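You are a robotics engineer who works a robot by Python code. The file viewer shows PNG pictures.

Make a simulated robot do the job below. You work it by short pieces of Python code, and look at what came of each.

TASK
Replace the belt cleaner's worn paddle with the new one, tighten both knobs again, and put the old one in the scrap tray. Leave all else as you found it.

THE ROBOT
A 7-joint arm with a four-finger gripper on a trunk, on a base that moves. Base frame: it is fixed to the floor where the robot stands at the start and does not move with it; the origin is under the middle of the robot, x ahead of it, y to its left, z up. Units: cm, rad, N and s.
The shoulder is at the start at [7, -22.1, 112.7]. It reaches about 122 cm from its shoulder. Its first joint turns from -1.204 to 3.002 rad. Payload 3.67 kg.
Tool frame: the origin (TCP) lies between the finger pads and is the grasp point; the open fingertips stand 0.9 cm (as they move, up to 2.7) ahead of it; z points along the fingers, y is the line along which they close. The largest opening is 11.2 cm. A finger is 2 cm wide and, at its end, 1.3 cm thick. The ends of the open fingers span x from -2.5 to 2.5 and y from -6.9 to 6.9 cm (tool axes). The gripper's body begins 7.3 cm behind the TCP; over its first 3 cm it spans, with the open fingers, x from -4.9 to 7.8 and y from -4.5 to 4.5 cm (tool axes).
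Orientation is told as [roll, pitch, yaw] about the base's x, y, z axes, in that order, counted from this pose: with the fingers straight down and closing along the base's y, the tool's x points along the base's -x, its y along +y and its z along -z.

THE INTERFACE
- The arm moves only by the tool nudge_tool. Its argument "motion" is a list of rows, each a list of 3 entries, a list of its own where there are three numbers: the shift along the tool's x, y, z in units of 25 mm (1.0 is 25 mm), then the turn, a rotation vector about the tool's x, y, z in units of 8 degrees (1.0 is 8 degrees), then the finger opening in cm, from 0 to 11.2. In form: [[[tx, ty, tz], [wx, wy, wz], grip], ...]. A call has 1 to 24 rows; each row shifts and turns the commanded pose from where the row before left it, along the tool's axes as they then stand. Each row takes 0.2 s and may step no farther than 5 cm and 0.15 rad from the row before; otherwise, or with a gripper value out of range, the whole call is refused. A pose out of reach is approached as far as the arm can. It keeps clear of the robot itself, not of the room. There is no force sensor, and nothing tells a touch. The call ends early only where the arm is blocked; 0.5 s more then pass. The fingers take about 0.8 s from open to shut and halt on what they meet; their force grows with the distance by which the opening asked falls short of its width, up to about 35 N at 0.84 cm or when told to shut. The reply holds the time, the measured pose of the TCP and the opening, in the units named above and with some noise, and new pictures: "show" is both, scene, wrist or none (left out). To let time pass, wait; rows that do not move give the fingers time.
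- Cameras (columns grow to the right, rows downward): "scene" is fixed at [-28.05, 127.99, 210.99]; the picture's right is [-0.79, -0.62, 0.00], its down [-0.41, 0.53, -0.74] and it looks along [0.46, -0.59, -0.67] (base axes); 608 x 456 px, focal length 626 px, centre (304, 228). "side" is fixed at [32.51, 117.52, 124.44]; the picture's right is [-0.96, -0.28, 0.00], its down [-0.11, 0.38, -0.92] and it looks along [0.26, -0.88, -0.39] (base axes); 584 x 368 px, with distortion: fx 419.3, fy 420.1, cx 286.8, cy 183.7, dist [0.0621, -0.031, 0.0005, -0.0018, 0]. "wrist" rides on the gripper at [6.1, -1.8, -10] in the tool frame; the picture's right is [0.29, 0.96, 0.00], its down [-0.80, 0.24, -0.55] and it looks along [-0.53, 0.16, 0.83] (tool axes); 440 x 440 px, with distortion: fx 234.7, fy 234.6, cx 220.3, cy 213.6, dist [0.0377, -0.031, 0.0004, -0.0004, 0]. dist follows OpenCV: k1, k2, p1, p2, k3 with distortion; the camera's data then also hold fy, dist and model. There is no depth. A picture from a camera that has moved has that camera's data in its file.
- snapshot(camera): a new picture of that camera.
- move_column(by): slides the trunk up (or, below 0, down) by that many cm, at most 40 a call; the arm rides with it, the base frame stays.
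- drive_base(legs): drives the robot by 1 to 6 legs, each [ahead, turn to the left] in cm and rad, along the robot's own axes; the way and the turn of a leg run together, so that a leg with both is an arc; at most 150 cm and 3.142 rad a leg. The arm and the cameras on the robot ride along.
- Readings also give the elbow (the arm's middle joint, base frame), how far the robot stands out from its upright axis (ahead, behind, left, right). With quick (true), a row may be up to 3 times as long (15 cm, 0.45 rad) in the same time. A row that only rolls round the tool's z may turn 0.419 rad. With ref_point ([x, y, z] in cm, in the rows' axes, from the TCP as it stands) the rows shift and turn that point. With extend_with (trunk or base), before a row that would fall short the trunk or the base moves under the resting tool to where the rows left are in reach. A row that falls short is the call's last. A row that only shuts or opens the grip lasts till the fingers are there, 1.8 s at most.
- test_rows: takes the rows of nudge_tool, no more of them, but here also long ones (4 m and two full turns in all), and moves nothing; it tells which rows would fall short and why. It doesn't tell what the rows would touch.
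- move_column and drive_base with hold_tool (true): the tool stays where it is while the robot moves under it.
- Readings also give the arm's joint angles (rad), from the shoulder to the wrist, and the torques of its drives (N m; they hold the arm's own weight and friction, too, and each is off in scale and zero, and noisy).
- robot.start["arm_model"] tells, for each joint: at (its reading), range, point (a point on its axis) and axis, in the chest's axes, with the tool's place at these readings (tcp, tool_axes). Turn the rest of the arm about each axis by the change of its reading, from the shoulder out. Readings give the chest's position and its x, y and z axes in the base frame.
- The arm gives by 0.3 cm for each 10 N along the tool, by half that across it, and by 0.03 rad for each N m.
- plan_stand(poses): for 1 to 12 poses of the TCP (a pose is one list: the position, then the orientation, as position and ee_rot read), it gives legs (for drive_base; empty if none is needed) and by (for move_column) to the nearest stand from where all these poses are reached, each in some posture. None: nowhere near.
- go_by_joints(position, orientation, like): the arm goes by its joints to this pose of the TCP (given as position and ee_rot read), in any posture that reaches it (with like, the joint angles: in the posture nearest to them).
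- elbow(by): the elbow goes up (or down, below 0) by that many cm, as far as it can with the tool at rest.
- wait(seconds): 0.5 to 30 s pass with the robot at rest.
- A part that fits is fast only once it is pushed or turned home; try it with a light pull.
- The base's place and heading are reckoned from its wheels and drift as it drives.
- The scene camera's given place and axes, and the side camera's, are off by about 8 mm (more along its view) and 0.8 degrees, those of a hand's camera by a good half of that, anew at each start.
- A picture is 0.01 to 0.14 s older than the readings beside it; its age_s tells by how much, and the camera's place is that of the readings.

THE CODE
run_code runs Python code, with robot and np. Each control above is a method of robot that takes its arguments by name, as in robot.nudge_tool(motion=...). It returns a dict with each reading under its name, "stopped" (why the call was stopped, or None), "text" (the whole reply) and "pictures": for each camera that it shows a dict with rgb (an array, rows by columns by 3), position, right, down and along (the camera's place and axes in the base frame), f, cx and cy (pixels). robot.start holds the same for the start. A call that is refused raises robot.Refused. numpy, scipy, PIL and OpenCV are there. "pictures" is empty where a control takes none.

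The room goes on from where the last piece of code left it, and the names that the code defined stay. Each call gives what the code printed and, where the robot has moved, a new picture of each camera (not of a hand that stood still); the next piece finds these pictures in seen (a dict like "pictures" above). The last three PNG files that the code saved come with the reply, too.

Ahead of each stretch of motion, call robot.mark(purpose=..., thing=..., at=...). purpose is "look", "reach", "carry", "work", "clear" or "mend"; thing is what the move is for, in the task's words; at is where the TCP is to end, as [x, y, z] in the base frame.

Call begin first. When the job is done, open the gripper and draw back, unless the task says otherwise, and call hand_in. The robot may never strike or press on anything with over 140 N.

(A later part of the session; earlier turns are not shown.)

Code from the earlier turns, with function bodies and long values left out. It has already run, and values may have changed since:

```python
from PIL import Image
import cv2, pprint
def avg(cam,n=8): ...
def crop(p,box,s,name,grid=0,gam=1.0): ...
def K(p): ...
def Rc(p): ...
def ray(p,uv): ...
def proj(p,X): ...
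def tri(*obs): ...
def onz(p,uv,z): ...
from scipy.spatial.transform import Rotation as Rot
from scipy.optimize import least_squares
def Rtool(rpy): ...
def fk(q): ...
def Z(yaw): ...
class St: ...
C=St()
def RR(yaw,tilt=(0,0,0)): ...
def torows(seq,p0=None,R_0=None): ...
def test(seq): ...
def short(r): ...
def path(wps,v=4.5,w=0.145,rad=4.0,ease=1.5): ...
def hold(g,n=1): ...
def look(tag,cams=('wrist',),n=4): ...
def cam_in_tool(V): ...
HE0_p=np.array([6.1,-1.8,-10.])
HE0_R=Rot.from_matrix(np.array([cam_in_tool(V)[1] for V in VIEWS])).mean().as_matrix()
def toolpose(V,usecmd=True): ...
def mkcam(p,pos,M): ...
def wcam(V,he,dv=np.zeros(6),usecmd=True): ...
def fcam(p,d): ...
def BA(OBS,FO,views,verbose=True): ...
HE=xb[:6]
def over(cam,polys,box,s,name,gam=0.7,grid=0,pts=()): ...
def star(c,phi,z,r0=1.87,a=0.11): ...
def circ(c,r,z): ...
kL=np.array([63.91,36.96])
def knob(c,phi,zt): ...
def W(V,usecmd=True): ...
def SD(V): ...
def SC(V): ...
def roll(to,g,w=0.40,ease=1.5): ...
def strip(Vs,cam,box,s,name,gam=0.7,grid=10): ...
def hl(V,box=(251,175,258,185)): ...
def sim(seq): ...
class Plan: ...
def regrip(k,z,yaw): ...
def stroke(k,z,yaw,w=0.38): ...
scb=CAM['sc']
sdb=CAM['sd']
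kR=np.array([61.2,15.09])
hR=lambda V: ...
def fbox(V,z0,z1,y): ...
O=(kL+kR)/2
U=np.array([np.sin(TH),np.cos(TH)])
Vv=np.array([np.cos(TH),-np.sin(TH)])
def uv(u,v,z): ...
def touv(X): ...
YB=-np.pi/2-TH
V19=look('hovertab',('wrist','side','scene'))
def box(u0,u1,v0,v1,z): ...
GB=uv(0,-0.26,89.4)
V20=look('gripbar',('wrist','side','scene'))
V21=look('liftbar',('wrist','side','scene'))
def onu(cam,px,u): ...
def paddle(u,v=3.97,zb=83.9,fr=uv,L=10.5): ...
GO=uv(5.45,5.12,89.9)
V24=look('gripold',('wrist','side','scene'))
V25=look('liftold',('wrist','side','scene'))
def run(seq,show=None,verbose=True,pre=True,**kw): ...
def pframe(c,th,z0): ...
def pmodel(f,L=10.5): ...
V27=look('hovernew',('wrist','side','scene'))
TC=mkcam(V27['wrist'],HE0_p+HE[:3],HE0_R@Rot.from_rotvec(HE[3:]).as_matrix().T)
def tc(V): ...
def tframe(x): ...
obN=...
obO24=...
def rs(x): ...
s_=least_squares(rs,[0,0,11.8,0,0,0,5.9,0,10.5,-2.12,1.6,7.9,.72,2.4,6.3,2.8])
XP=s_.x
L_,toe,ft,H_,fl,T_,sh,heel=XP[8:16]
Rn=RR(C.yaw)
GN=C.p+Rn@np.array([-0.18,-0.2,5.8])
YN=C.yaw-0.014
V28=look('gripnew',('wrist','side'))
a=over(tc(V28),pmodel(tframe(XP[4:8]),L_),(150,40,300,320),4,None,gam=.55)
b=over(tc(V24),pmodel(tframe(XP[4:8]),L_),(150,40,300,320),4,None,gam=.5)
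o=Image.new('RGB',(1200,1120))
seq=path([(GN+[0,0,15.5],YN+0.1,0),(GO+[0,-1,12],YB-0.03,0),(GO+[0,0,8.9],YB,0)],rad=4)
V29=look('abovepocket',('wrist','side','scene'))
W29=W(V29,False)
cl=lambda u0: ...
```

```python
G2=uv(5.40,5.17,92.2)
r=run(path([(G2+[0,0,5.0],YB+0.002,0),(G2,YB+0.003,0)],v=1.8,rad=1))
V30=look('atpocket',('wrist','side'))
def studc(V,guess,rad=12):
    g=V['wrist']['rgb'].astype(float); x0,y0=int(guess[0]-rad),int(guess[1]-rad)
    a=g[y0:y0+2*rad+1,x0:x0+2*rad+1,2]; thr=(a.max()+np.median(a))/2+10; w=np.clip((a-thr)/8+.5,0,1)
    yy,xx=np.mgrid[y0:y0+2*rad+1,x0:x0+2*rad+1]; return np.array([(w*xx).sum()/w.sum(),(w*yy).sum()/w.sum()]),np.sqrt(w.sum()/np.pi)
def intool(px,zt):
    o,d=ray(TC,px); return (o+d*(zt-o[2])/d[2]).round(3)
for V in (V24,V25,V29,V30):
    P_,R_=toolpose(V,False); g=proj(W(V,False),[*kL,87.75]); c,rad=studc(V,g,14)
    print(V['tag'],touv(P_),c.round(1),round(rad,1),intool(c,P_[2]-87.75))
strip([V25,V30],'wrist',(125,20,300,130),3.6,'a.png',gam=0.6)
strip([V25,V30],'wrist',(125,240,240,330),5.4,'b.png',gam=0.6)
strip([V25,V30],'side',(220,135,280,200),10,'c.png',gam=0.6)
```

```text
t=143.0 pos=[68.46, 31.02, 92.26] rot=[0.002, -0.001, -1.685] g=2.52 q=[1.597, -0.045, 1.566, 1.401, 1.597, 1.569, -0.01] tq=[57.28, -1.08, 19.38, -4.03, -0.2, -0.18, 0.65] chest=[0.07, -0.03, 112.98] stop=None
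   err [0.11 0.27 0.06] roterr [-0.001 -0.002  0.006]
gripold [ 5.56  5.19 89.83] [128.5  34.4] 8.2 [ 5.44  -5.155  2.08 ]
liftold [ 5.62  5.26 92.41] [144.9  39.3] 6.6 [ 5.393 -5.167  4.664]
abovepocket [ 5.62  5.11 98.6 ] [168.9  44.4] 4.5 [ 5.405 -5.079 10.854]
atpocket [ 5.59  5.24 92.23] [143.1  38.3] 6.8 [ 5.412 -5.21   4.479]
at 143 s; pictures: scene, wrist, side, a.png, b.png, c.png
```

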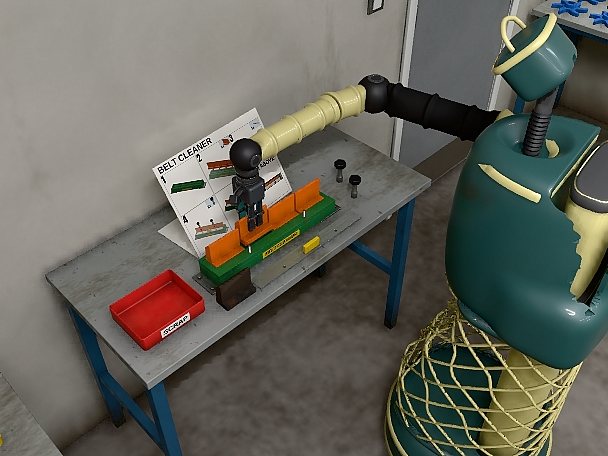

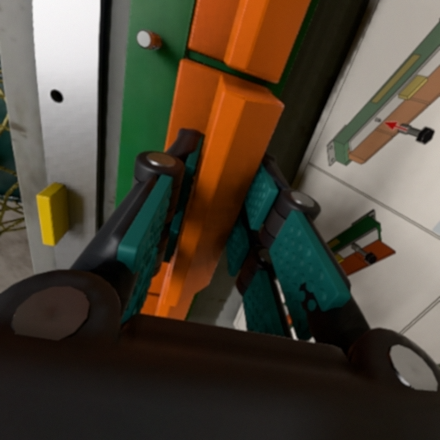

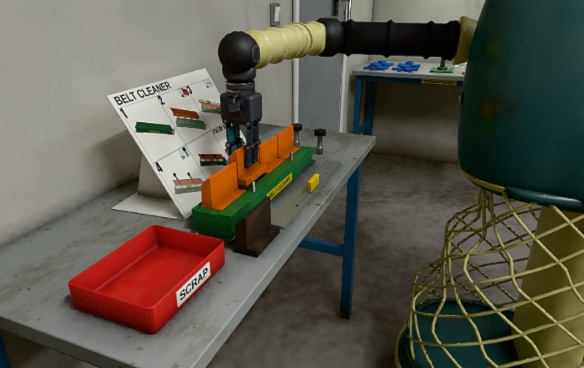

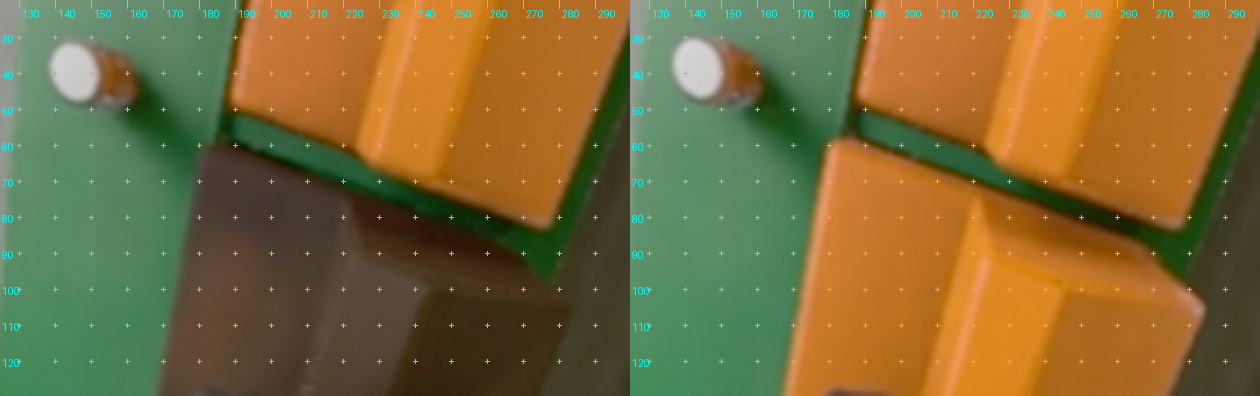

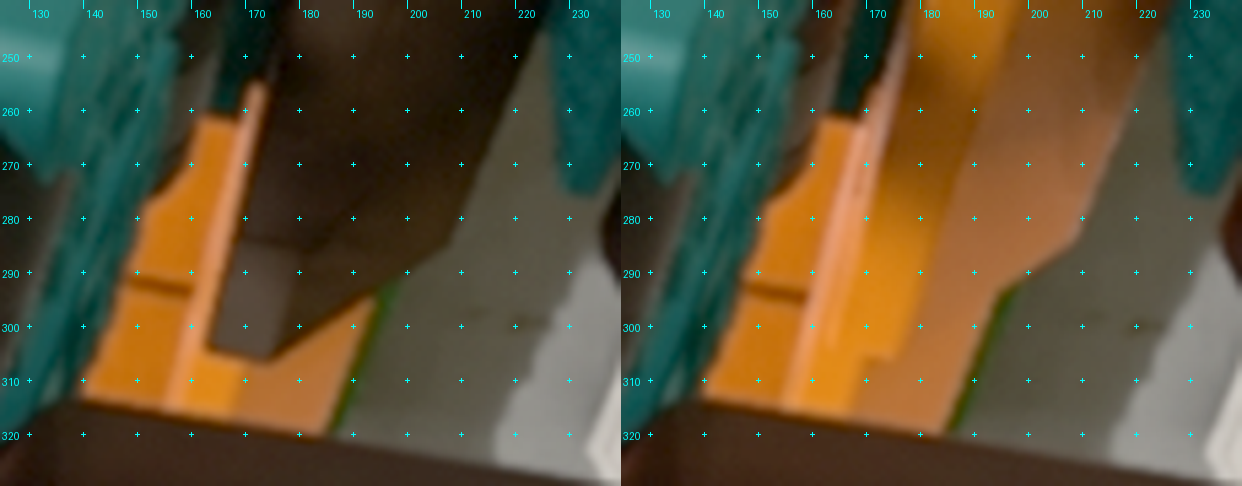

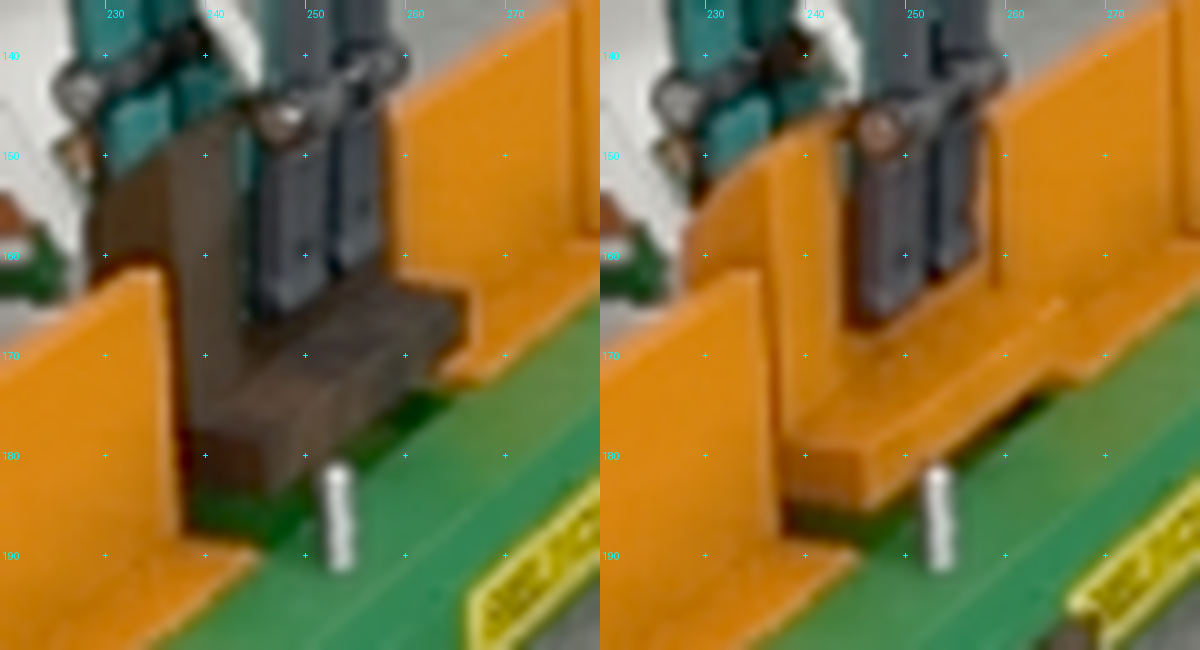

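```python
G3=uv(5.37,5.12,90.7)
r=run(path([(G3,YB+0.001,0)],v=0.7,ease=1))
if r['position'][2]-C.p[2]<0.25:
    r=run(path([(uv(5.37,5.12,89.55),YB+0.001,0)],v=0.6,ease=1))
V31=look('inpocket',('wrist','side'))
for V in (V24,V31):
    P_,R_=toolpose(V,False); g=proj(W(V,False),[*kL,87.75]); c,rad=studc(V,g,14)
    print(V['tag'],touv(P_),c.round(1),round(rad,1),intool(c,P_[2]-87.75))
strip([V24,V31],'wrist',(115,15,300,130),3.4,'a.png',gam=0.6)
strip([V24,V31],'wrist',(125,240,240,330),5.4,'b.png',gam=0.6)
strip([V24,V31],'side',(220,135,280,200),10,'c.png',gam=0.6)
```

```text
t=144.5 pos=[68.38, 30.84, 90.63] rot=[0.002, 0.002, -1.686] g=2.52 q=[1.585, -0.042, 1.562, 1.407, 1.585, 1.562, -0.007] tq=[58.53, -0.32, 18.35, -4.82, -0.41, 0.09, 0.65] chest=[0.05, 0.02, 112.42] stop=None
   err [ 0.09  0.11 -0.07] roterr [ 0.002 -0.002  0.007]
t=145.4 pos=[68.43, 30.91, 89.88] rot=[0.001, 0.001, -1.69] g=2.52 q=[1.58, -0.042, 1.553, 1.407, 1.58, 1.555, -0.003] tq=[53.37, -0.1, 14.45, -5.16, 0.06, 0.77, 0.66] chest=[0.01, 0.03, 112.43] stop=None
   err [0.14 0.18 0.33] roterr [ 0.001 -0.001  0.003]
gripold [ 5.56  5.19 89.83] [128.5  34.4] 8.2 [ 5.44  -5.155  2.08 ]
inpocket [ 5.51  5.14 89.87] [129.6  33.5] 8.2 [ 5.481 -5.131  2.125]
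at 145 s; pictures: scene, wrist, side, a.png, b.png, c.png
```

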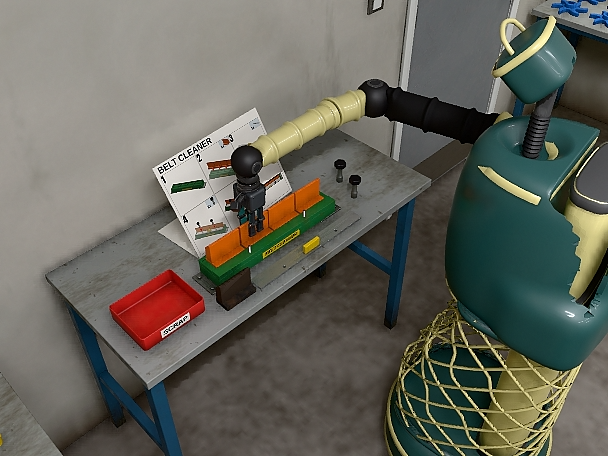

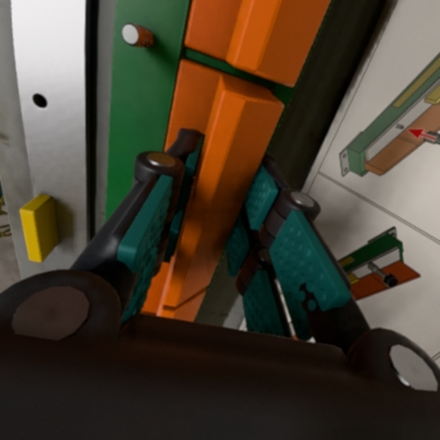

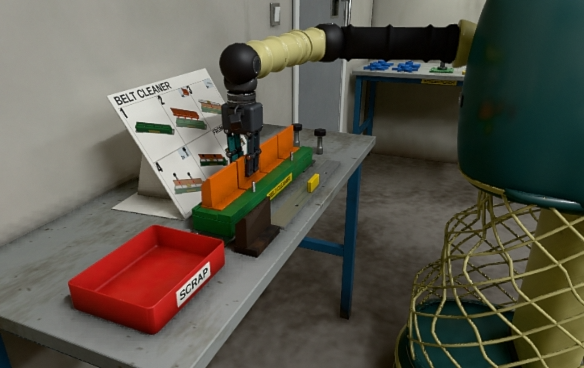

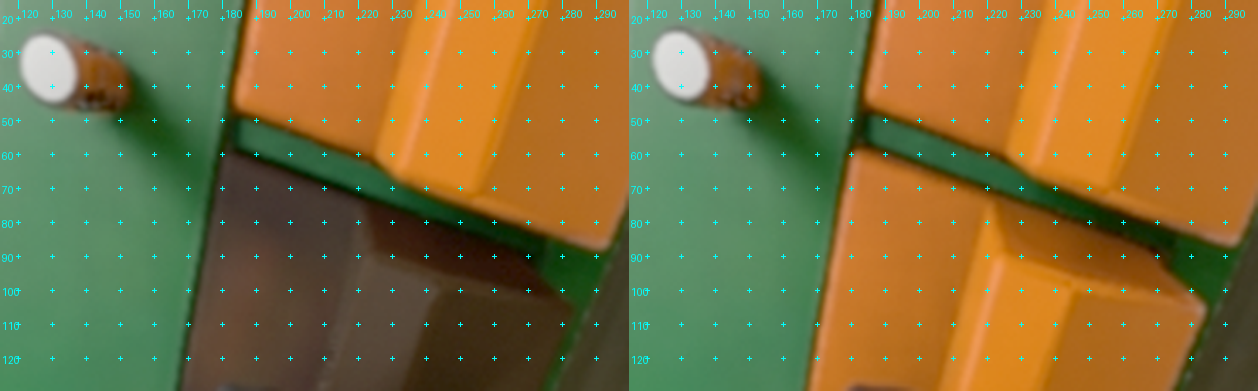

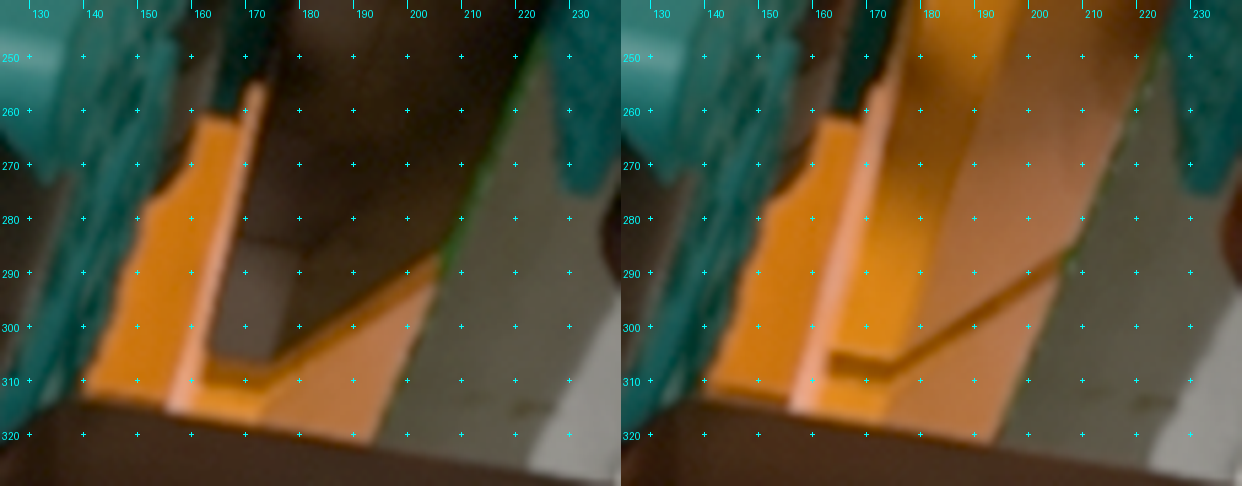

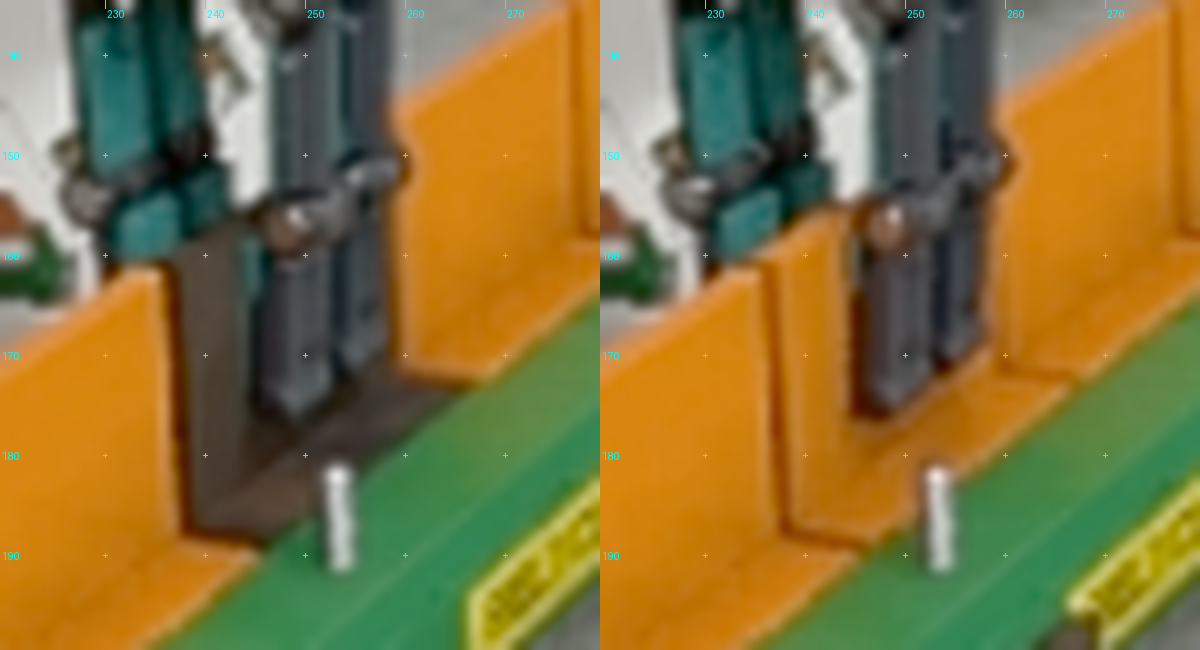

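```python
G4=uv(5.37,5.12,89.8)
robot.mark(purpose='clear',thing='new paddle',at=list(G4+[0,0,7]))
r=run([(G4,C.yaw,0),(G4,C.yaw,4.2)])
PB2=uv(-6.02,-8.2,83.75)
robot.mark(purpose='reach',thing='clamp bar',at=list(PB2))
with Plan() as P:
    P.add(path([(G4+[0,0,8.3],YB,4.2),(uv(-5.5,-7.8,97.0),YB,3.4),(PB2+[0,0,4.5],YB,3.0),(PB2,YB,3.0)],v=3.8,rad=3,ease=2)); P.add(hold(0))
r=run(P.seq)
V32=look('gripbar2',('wrist','side','scene'))
strip([V21,V32],'wrist',(150,110,270,320),5,'a.png',grid=10)
crop(V32['side'],(185,110,345,270),6.5,'b.png',10,0.7)
```

```text
t=146.2 pos=[68.34, 30.84, 89.94] rot=[0.001, -0.001, -1.69] g=4.2 q=[1.58, -0.04, 1.553, 1.408, 1.581, 1.557, -0.003] tq=[56.86, -0.06, 17.88, -4.28, -0.19, -0.1, 0.72] chest=[0.03, 0.0, 112.42] stop=None
   err [0.05 0.11 0.14] roterr [-0.001 -0.001  0.003]
t=149.5 pos=[53.71, 21.13, 83.93] rot=[-0.002, -0.003, -1.687] g=1.18 q=[1.511, 0.155, 1.485, 1.902, 1.485, 1.503, 0.3] tq=[49.85, -1.45, 17.26, -2.25, -0.2, -0.09, 0.64] chest=[0.13, -0.07, 113.16] stop=None
   err [0.03 0.08 0.18] roterr [-0.003  0.002  0.007]
at 150 s; pictures: scene, wrist, side, a.png, b.png
```

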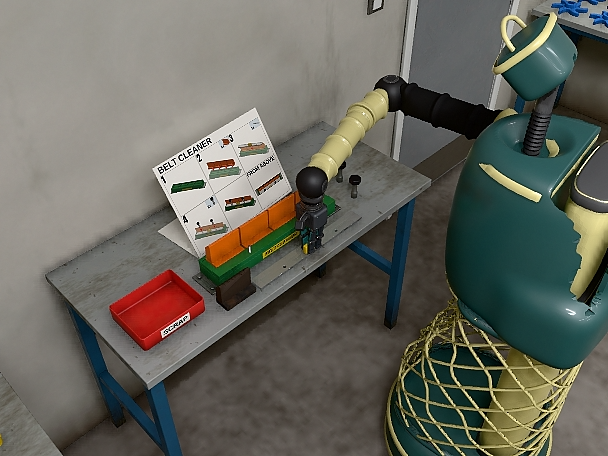

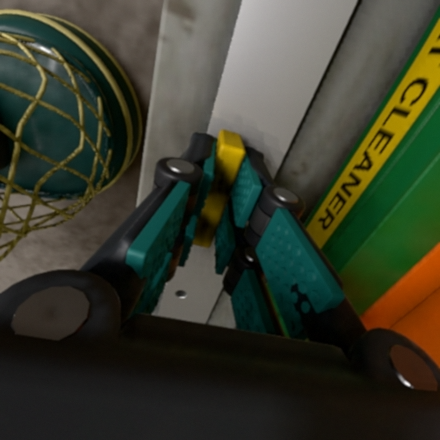

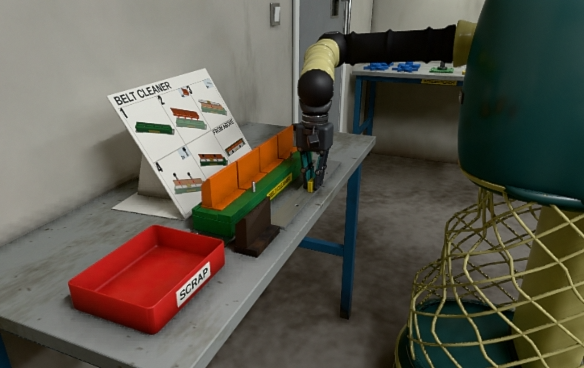

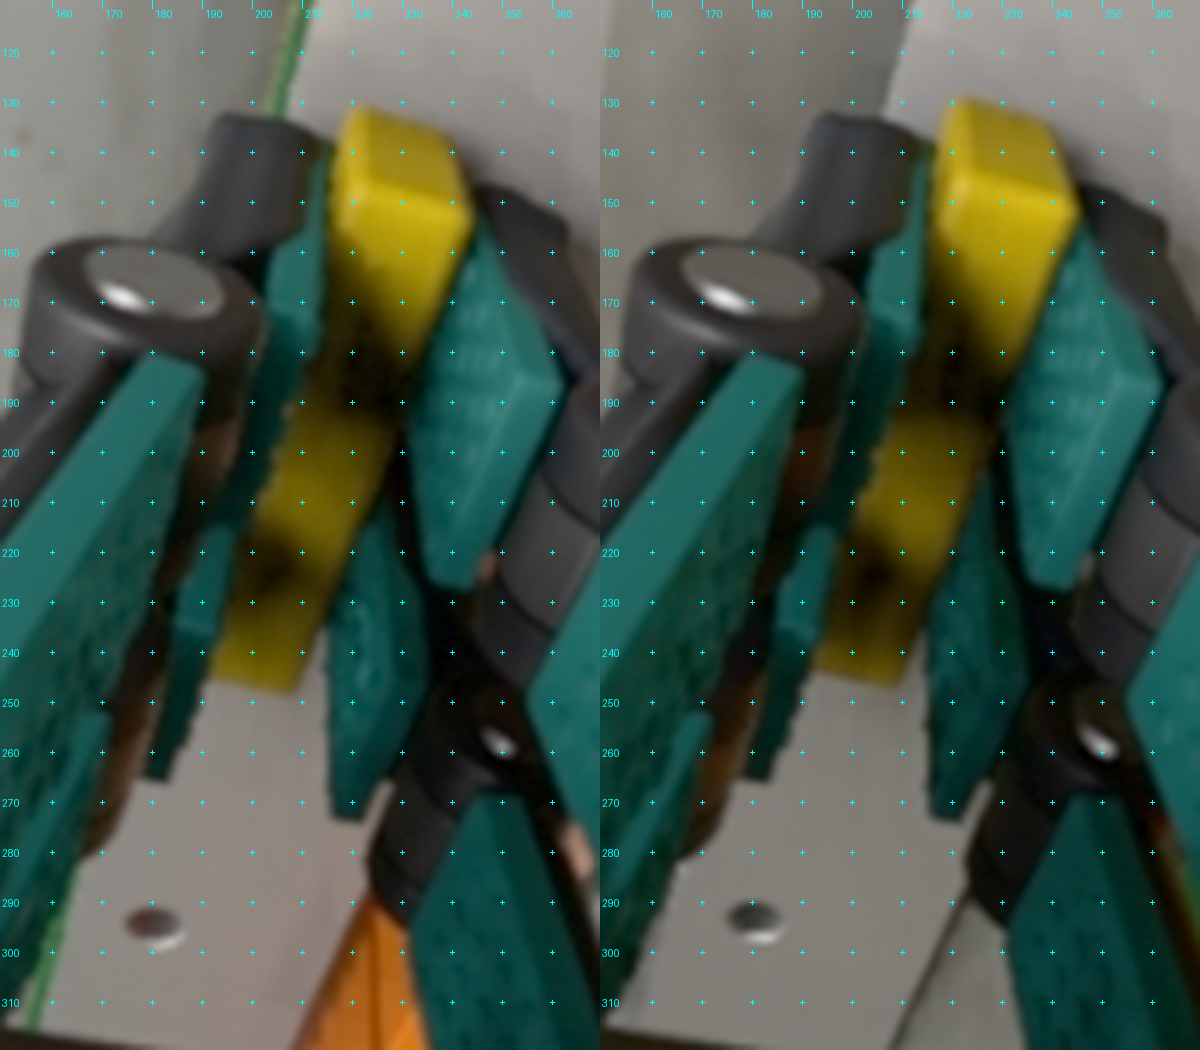

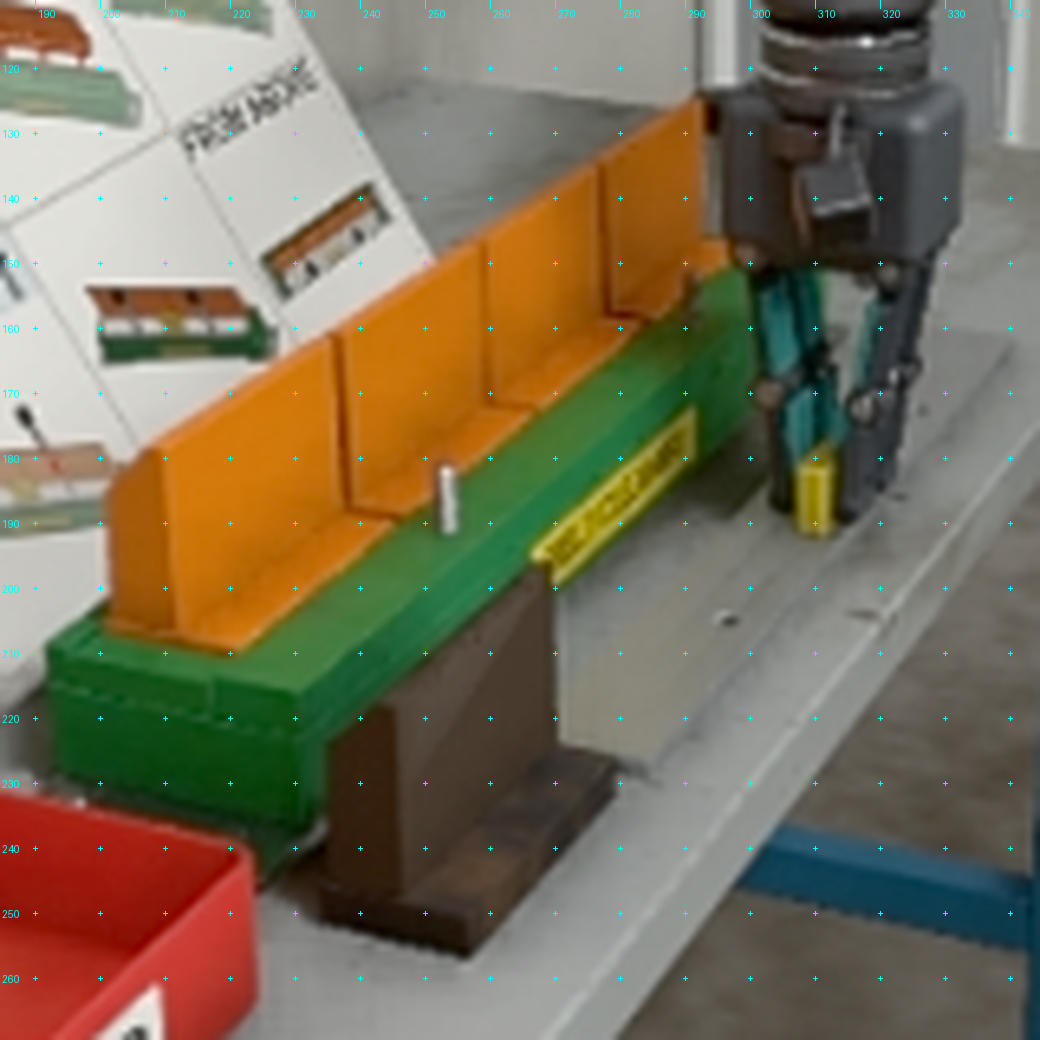

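```python
robot.mark(purpose='carry',thing='clamp bar',at=list(GB))
GB2=uv(-0.05,-0.28,92.2)
seq=path([(PB2+[0,0,9.8],YB,0),(uv(-0.05,-0.5,93.5),YB,0),(GB2,YB,0)],v=2.6,rad=1.5,ease=2)
for s in seq: print(touv(s[0]),end=' ')
r=run(seq)
V33=look('abovestuds',('wrist','side','scene'),6)
for V in (V20,V21,V33): print(touv(toolpose(V,False)[0]),Rot.from_matrix(toolpose(V,False)[1]@RR(YB).T).as_rotvec().round(4))
strip([V21,V33],'side',(210,130,310,205),6.3,'a.png')
strip([V21,V33],'wrist',(140,240,240,330),6,'b.png')
strip([V21,V33],'wrist',(70,0,260,140),3.3,'c.png')
```

```text
[-6.02 -8.2  84.37] [-6.02 -8.2  86.25] [-6.02 -8.2  88.75] [-6.02 -8.2  91.25] [-5.54 -7.58 93.43] [-4.02 -5.62 93.53] [-2.49 -3.65 93.52] [-0.96 -1.67 93.51] [-5.000e-02 -3.800e-01  9.282e+01] [-5.00e-02 -2.80e-01  9.22e+01] t=152.0 pos=[62.26, 25.96, 92.13] rot=[-0.002, -0.003, -1.687] g=1.18 q=[1.597, 0.068, 1.576, 1.649, 1.599, 1.578, 0.129] tq=[57.62, -1.39, 20.81, -3.1, -0.32, -0.11, 0.83] chest=[0.09, 0.04, 112.72] stop=None
   err [-0.01 -0.05 -0.07] roterr [-0.003  0.002  0.007]
[ 0.13 -0.11 89.48] [-0.0009 -0.0019  0.0052]
[-0.   -0.21 93.06] [-0.0003  0.0009  0.005 ]
[-0.11 -0.32 92.11] [-0.0013  0.0023  0.0071]
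at 152 s; pictures: scene, wrist, side, a.png, b.png, c.png
```

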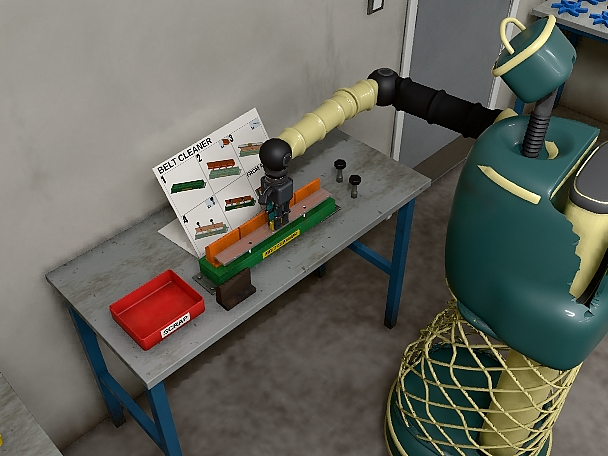

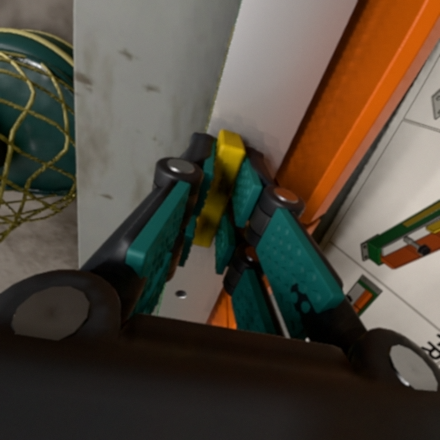

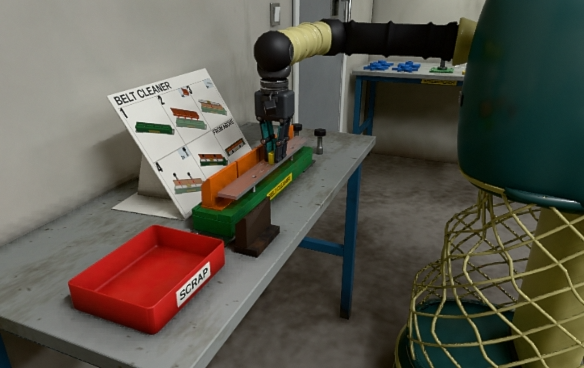

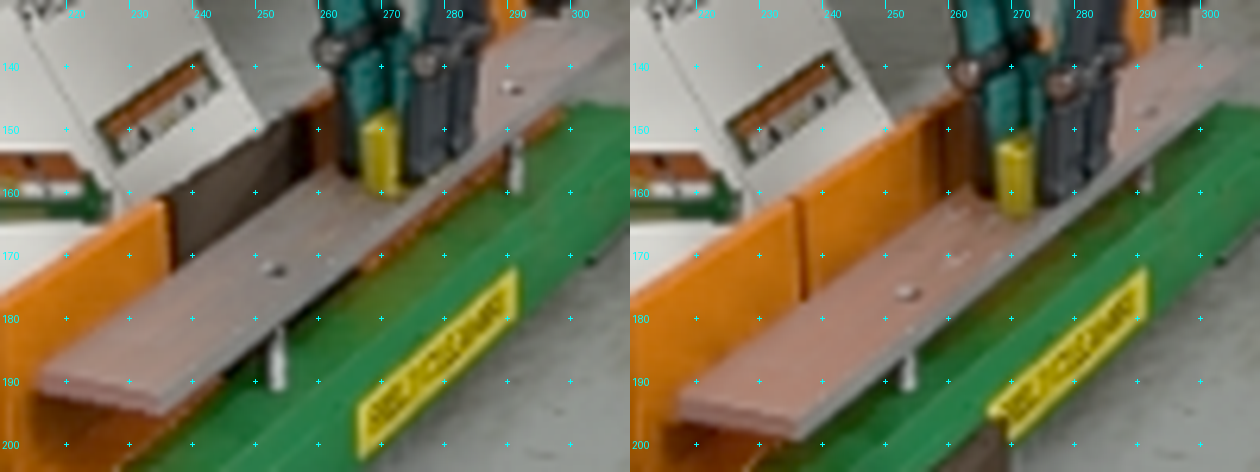

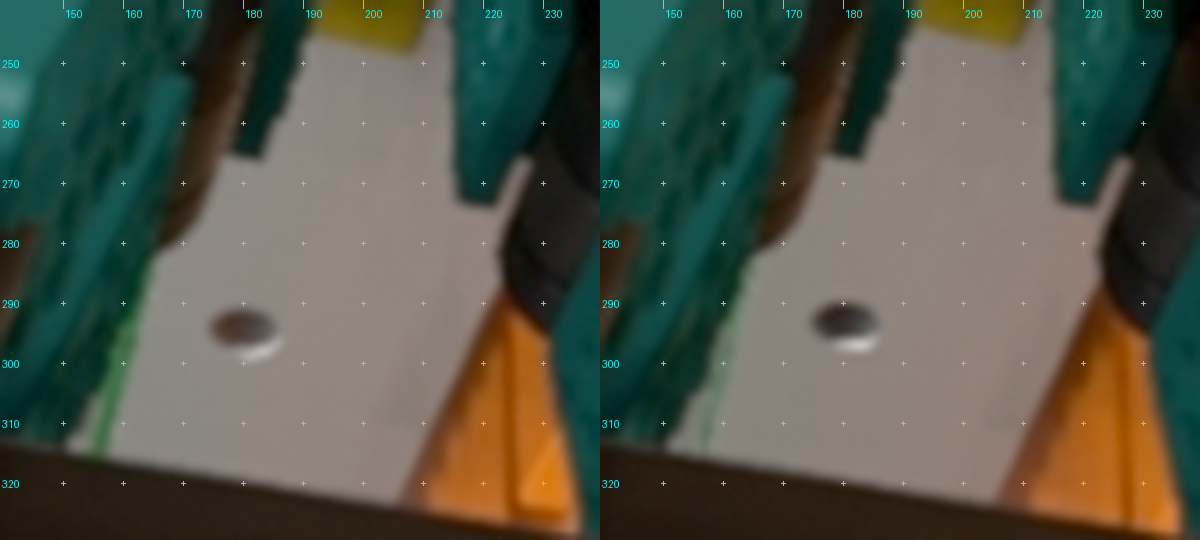

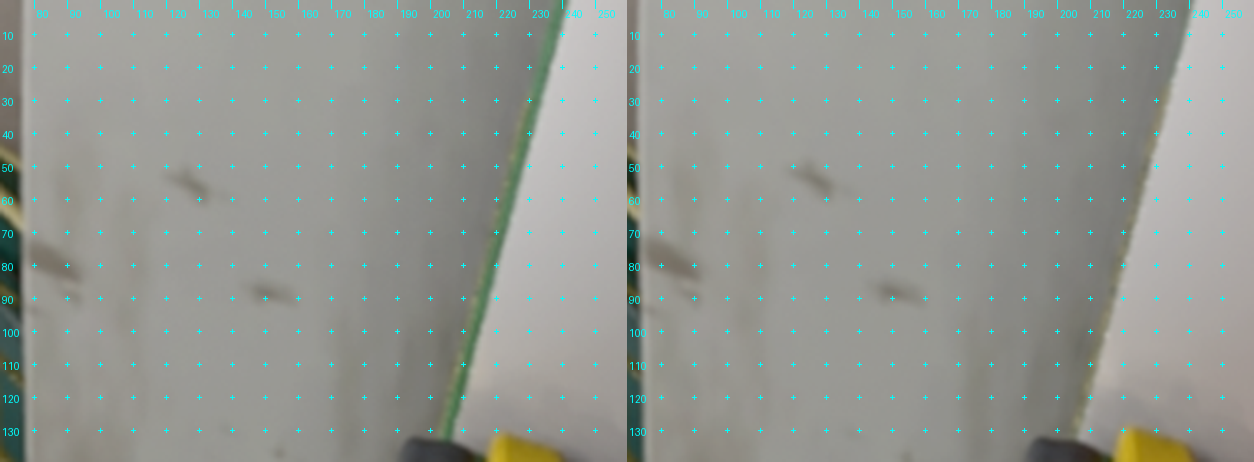

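```python
from scipy.ndimage import map_coordinates, gaussian_filter
cTL=tri((sdb,(107,96)),(scb,(152.3,167.7)))[0]; cTR=tri((sdb,(205.5,68)),(scb,(255,107.5)))[0]; cBL=tri((sdb,(184.5,218.5)),(scb,(199,258)))[0]
print(touv(cTL),touv(cTR),touv(cBL))
e=touv(cTL)/2+touv(cTR)/2-touv(cBL); nn=np.cross(np.r_[U,0],np.r_[e[1]*Vv,e[2]]); nn/=np.linalg.norm(nn); CH=(nn,nn@cBL); TB=(np.array([0,0,1.]),79.87)
def rays(p,uvs):
    n=cv2.undistortPointsIter(np.array(uvs,float).reshape(-1,1,2),K(p),np.array(p.get('dist',np.zeros(5)),float),None,None,(3,50,1e-9))[:,0]
    return np.c_[n,np.ones(len(n))]@Rc(p)
def onpl(p,uvs,pl):
    d=rays(p,uvs); o=np.array(p['position']); return o+d*((pl[1]-pl[0]@o)/(d@pl[0]))[:,None]
def gray(V): return gaussian_filter(V['wrist']['rgb'].astype(float).mean(2),0.6)
def track(Va,Vb,px,pl,h=9,srch=5):
    ca,cb=W(Va,False),W(Vb,False); ga,gb=gray(Va),gray(Vb)
    g=np.mgrid[-h:h+1,-h:h+1].reshape(2,-1).T[:,::-1]+np.array(px); T=map_coordinates(ga,g[:,::-1].T,order=3)
    q=proj(cb,onpl(ca,g,pl)); B=np.c_[np.ones(len(g)),g-px]
    if q.min()<3 or q.max()>436: return None
    rem=lambda a:a-B@np.linalg.lstsq(B,a,rcond=None)[0]
    T=rem(T); T/=np.linalg.norm(T)
    def ff(d,order=1):
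        a=rem(map_coordinates(gb,(q+d)[:,::-1].T,order=order)); return a/np.linalg.norm(a)-T
    best=min(((np.sum(ff(np.array([i,j]))**2),i,j) for i in range(-srch,srch+1) for j in range(-srch,srch+1)))
    s=least_squares(lambda d:ff(d,3),np.array(best[1:],float)+1e-3,diff_step=None,x_scale=1)
    return q[len(q)//2]+s.x,1-s.cost
def relpose(Vs,feats):
    tr=[]
    for px,pl in feats:
        o={0:np.array(px,float)}
        for i,V in enumerate(Vs[1:],1):
            t=track(Vs[0],V,px,pl)
            if t is not None and t[1]>0.9: o[i]=t[0]
        if len(o)>1: tr.append((o,pl))
    n=len(Vs); X0=[onpl(W(Vs[0],False),[o[0]],pl)[0] for o,pl in tr]
    def res(x):
        cs=[wcam(V,HE,x[6*i:6*i+6],False)[0] for i,V in enumerate(Vs)]; out=[]
        for j,(o,pl) in enumerate(tr):
            X=x[6*n+3*j:6*n+3*j+3]
            for i,p_ in o.items(): out.append((proj(cs[i],X)-p_)/.25)
            out.append([(pl[0]@X-pl[1])/(.08 if pl is TB else .6)])
        for i in range(n): out+=[x[6*i:6*i+3]/.07,x[6*i+3:6*i+6]/.002]
        return np.concatenate(out)
    s=least_squares(res,np.r_[np.zeros(6*n),np.ravel(X0)],loss='soft_l1',x_scale='jac')
    print(len(tr),'features',[sum(i in o for o,_ in tr) for i in range(n)],'rms',np.sqrt(np.mean(s.fun**2)).round(2))
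    out=[]
    for i,V in enumerate(Vs):
        _,P_,R_=wcam(V,HE,s.x[6*i:6*i+6],False); out.append((P_,R_)); d=P_[:2]-O
        print(V['tag'],np.round([d@U,d@Vv,P_[2]],3),Rot.from_matrix(R_@RR(YB).T).as_rotvec().round(4))
    return out
def corners(V,poly,n):
    m=np.zeros((440,440),np.uint8); cv2.fillPoly(m,[np.array(poly,np.int32)],255)
    return cv2.goodFeaturesToTrack(gaussian_filter(gray(V),1).astype(np.float32),n,0.02,12,mask=m,blockSize=7)[:,0]
FE=[(tuple(p),TB) for p in corners(V21,[(90,15),(200,15),(170,115),(140,150),(100,215),(90,215)],8)]+[(tuple(p),CH) for p in corners(V21,[(428,80),(428,310),(385,310),(350,245),(375,160)],14)]
RP=relpose([V21,V20,V33,V19],FE)
for V in (V21,V33):
    g=gray(V)[284:304,170:192]; w=np.clip(np.median(g)-12-g,0,20); yy,xx=np.mgrid[284:304,170:192]; print((w*xx).sum()/w.sum(),(w*yy).sum()/w.sum())
```

```text
[ 21.51  27.29 106.05] [-19.69  30.79 106.21] [20.24 12.36 80.26]
20 features [20, 15, 16, 20] rms 0.32
liftbar [ 6.0000e-03 -1.8500e-01  9.2981e+01] [-0.0007  0.0015  0.006 ]
gripbar [ 0.116 -0.218 89.555] [-0.0008 -0.0046  0.0049]
abovestuds [-0.14  -0.334 92.166] [-0.0016  0.0017  0.0055]
hovertab [9.7000e-02 5.0000e-03 9.4491e+01] [-0.002   0.0032  0.0047]
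179.60535993852776 293.9885369019239
179.8323291130013 292.80809254578145
at 152 s; pictures: none, as the robot has not moved
```

```python
GB3=uv(-0.05+0.18,-0.28+0.14,92.0)
r=run([(GB3+[0,0,0.1],YB,0),(GB3,YB,0)]+[(GB3+[0,0,-d],YB,0) for d in (0.25,0.55,0.85)])
V34=look('onstuds',('wrist','side'),4)
RP=relpose([V21,V20,V33,V34],FE)
strip([V33,V34],'side',(210,130,310,205),6.3,'a.png')
strip([V33,V34],'wrist',(140,240,240,330),6,'b.png')
```

```text
t=153.2 pos=[62.53, 26.06, 91.21] rot=[-0.004, -0.003, -1.687] g=1.18 q=[1.588, 0.063, 1.567, 1.641, 1.592, 1.567, 0.124] tq=[56.56, -0.82, 20.1, -5.39, -0.44, -0.02, 0.74] chest=[0.08, 0.04, 112.72] stop=None
   err [ 0.1  -0.11  0.06] roterr [-0.003  0.004  0.007]
16 features [16, 15, 16, 16] rms 0.3
liftbar [-2.000e-03 -1.470e-01  9.291e+01] [-0.0004  0.0026  0.0067]
gripbar [ 0.111 -0.18  89.511] [-0.0006 -0.0037  0.0053]
abovestuds [-0.144 -0.301 92.1  ] [-0.0016  0.0026  0.0062]
onstuds [ 8.5000e-02 -9.3000e-02  9.1233e+01] [-0.0017  0.0027  0.0053]
at 153 s; pictures: scene, wrist, side, a.png, b.png
```

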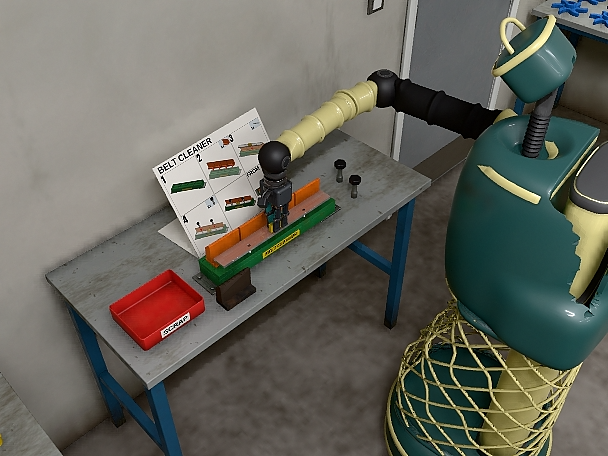

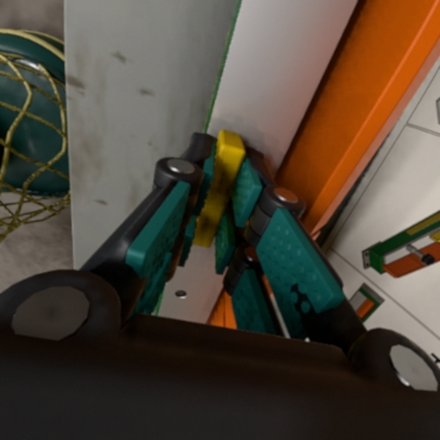

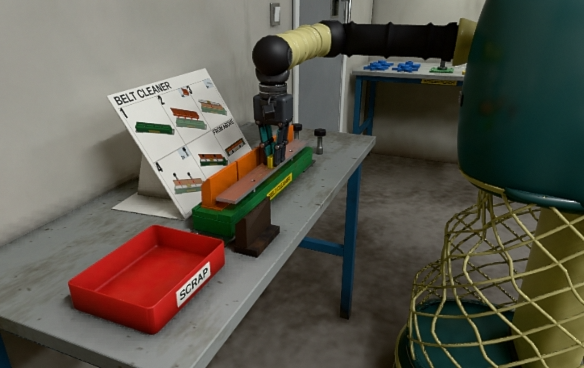

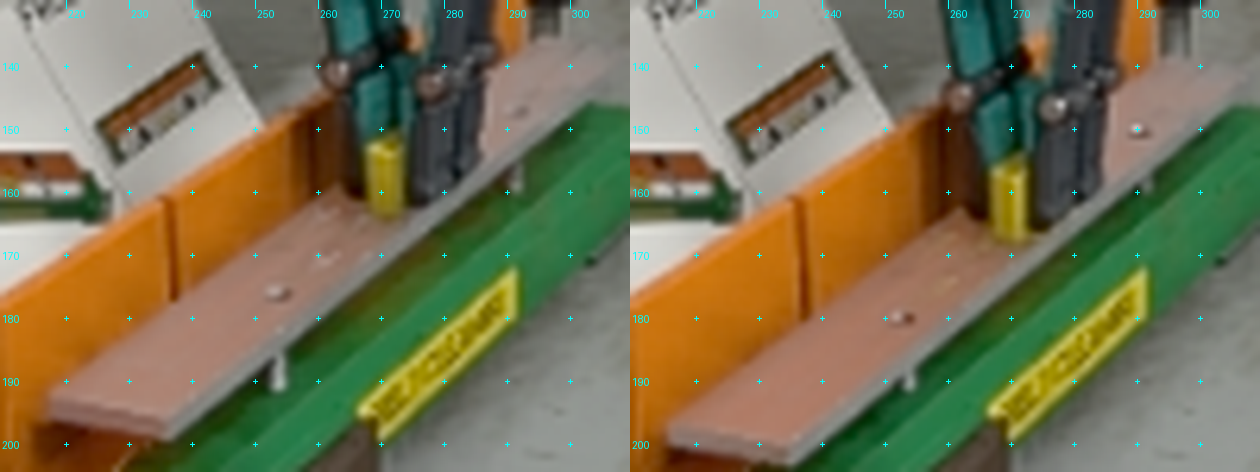

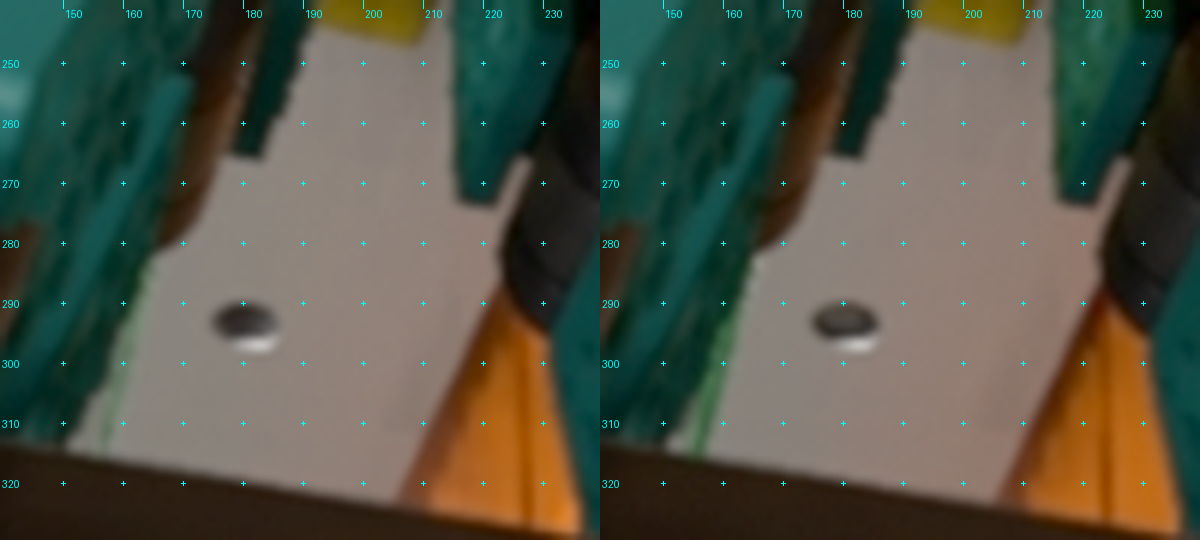

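```python
GB4=uv(0.11,-0.19,90.5)
r=run(path([(GB4,YB,0)],v=0.5,ease=1))
if r['position'][2]-C.p[2]<0.25:
    r=run(path([(GB4+[0,0,-1.3],YB,0)],v=0.6,ease=1))
V35=look('barhome',('wrist','side'),4)
RP=relpose([V21,V20,V35],FE)
strip([V20,V35],'side',(210,135,310,215),6.3,'a.png')
strip([V20,V35],'wrist',(140,240,240,330),6,'b.png')
```

```text
t=154.1 pos=[62.48, 26.25, 90.67] rot=[-0.002, -0.003, -1.687] g=1.18 q=[1.583, 0.063, 1.56, 1.641, 1.585, 1.56, 0.126] tq=[56.39, -0.84, 21.62, -3.17, -0.55, -0.33, 0.72] chest=[0.08, 0.03, 112.72] stop=None
   err [0.1  0.09 0.17] roterr [-0.003  0.002  0.007]
t=155.2 pos=[62.43, 26.19, 89.55] rot=[0.002, -0.002, -1.691] g=1.18 q=[1.574, 0.065, 1.548, 1.642, 1.571, 1.55, 0.127] tq=[53.47, -3.99, 15.65, -3.61, -0.21, -0.49, 0.59] chest=[0.1, 0.01, 112.73] stop=None
   err [0.05 0.03 0.35] roterr [-0.002 -0.002  0.003]
15 features [15, 15, 15] rms 0.33
liftbar [ 1.6000e-02 -1.6200e-01  9.2911e+01] [-0.0002  0.0032  0.0058]
gripbar [ 0.129 -0.197 89.508] [-0.0005 -0.003   0.0045]
barhome [ 3.4000e-02 -1.2500e-01  8.9538e+01] [-0.0021 -0.0031  0.0034]
at 155 s; pictures: scene, wrist, side, a.png, b.png
```

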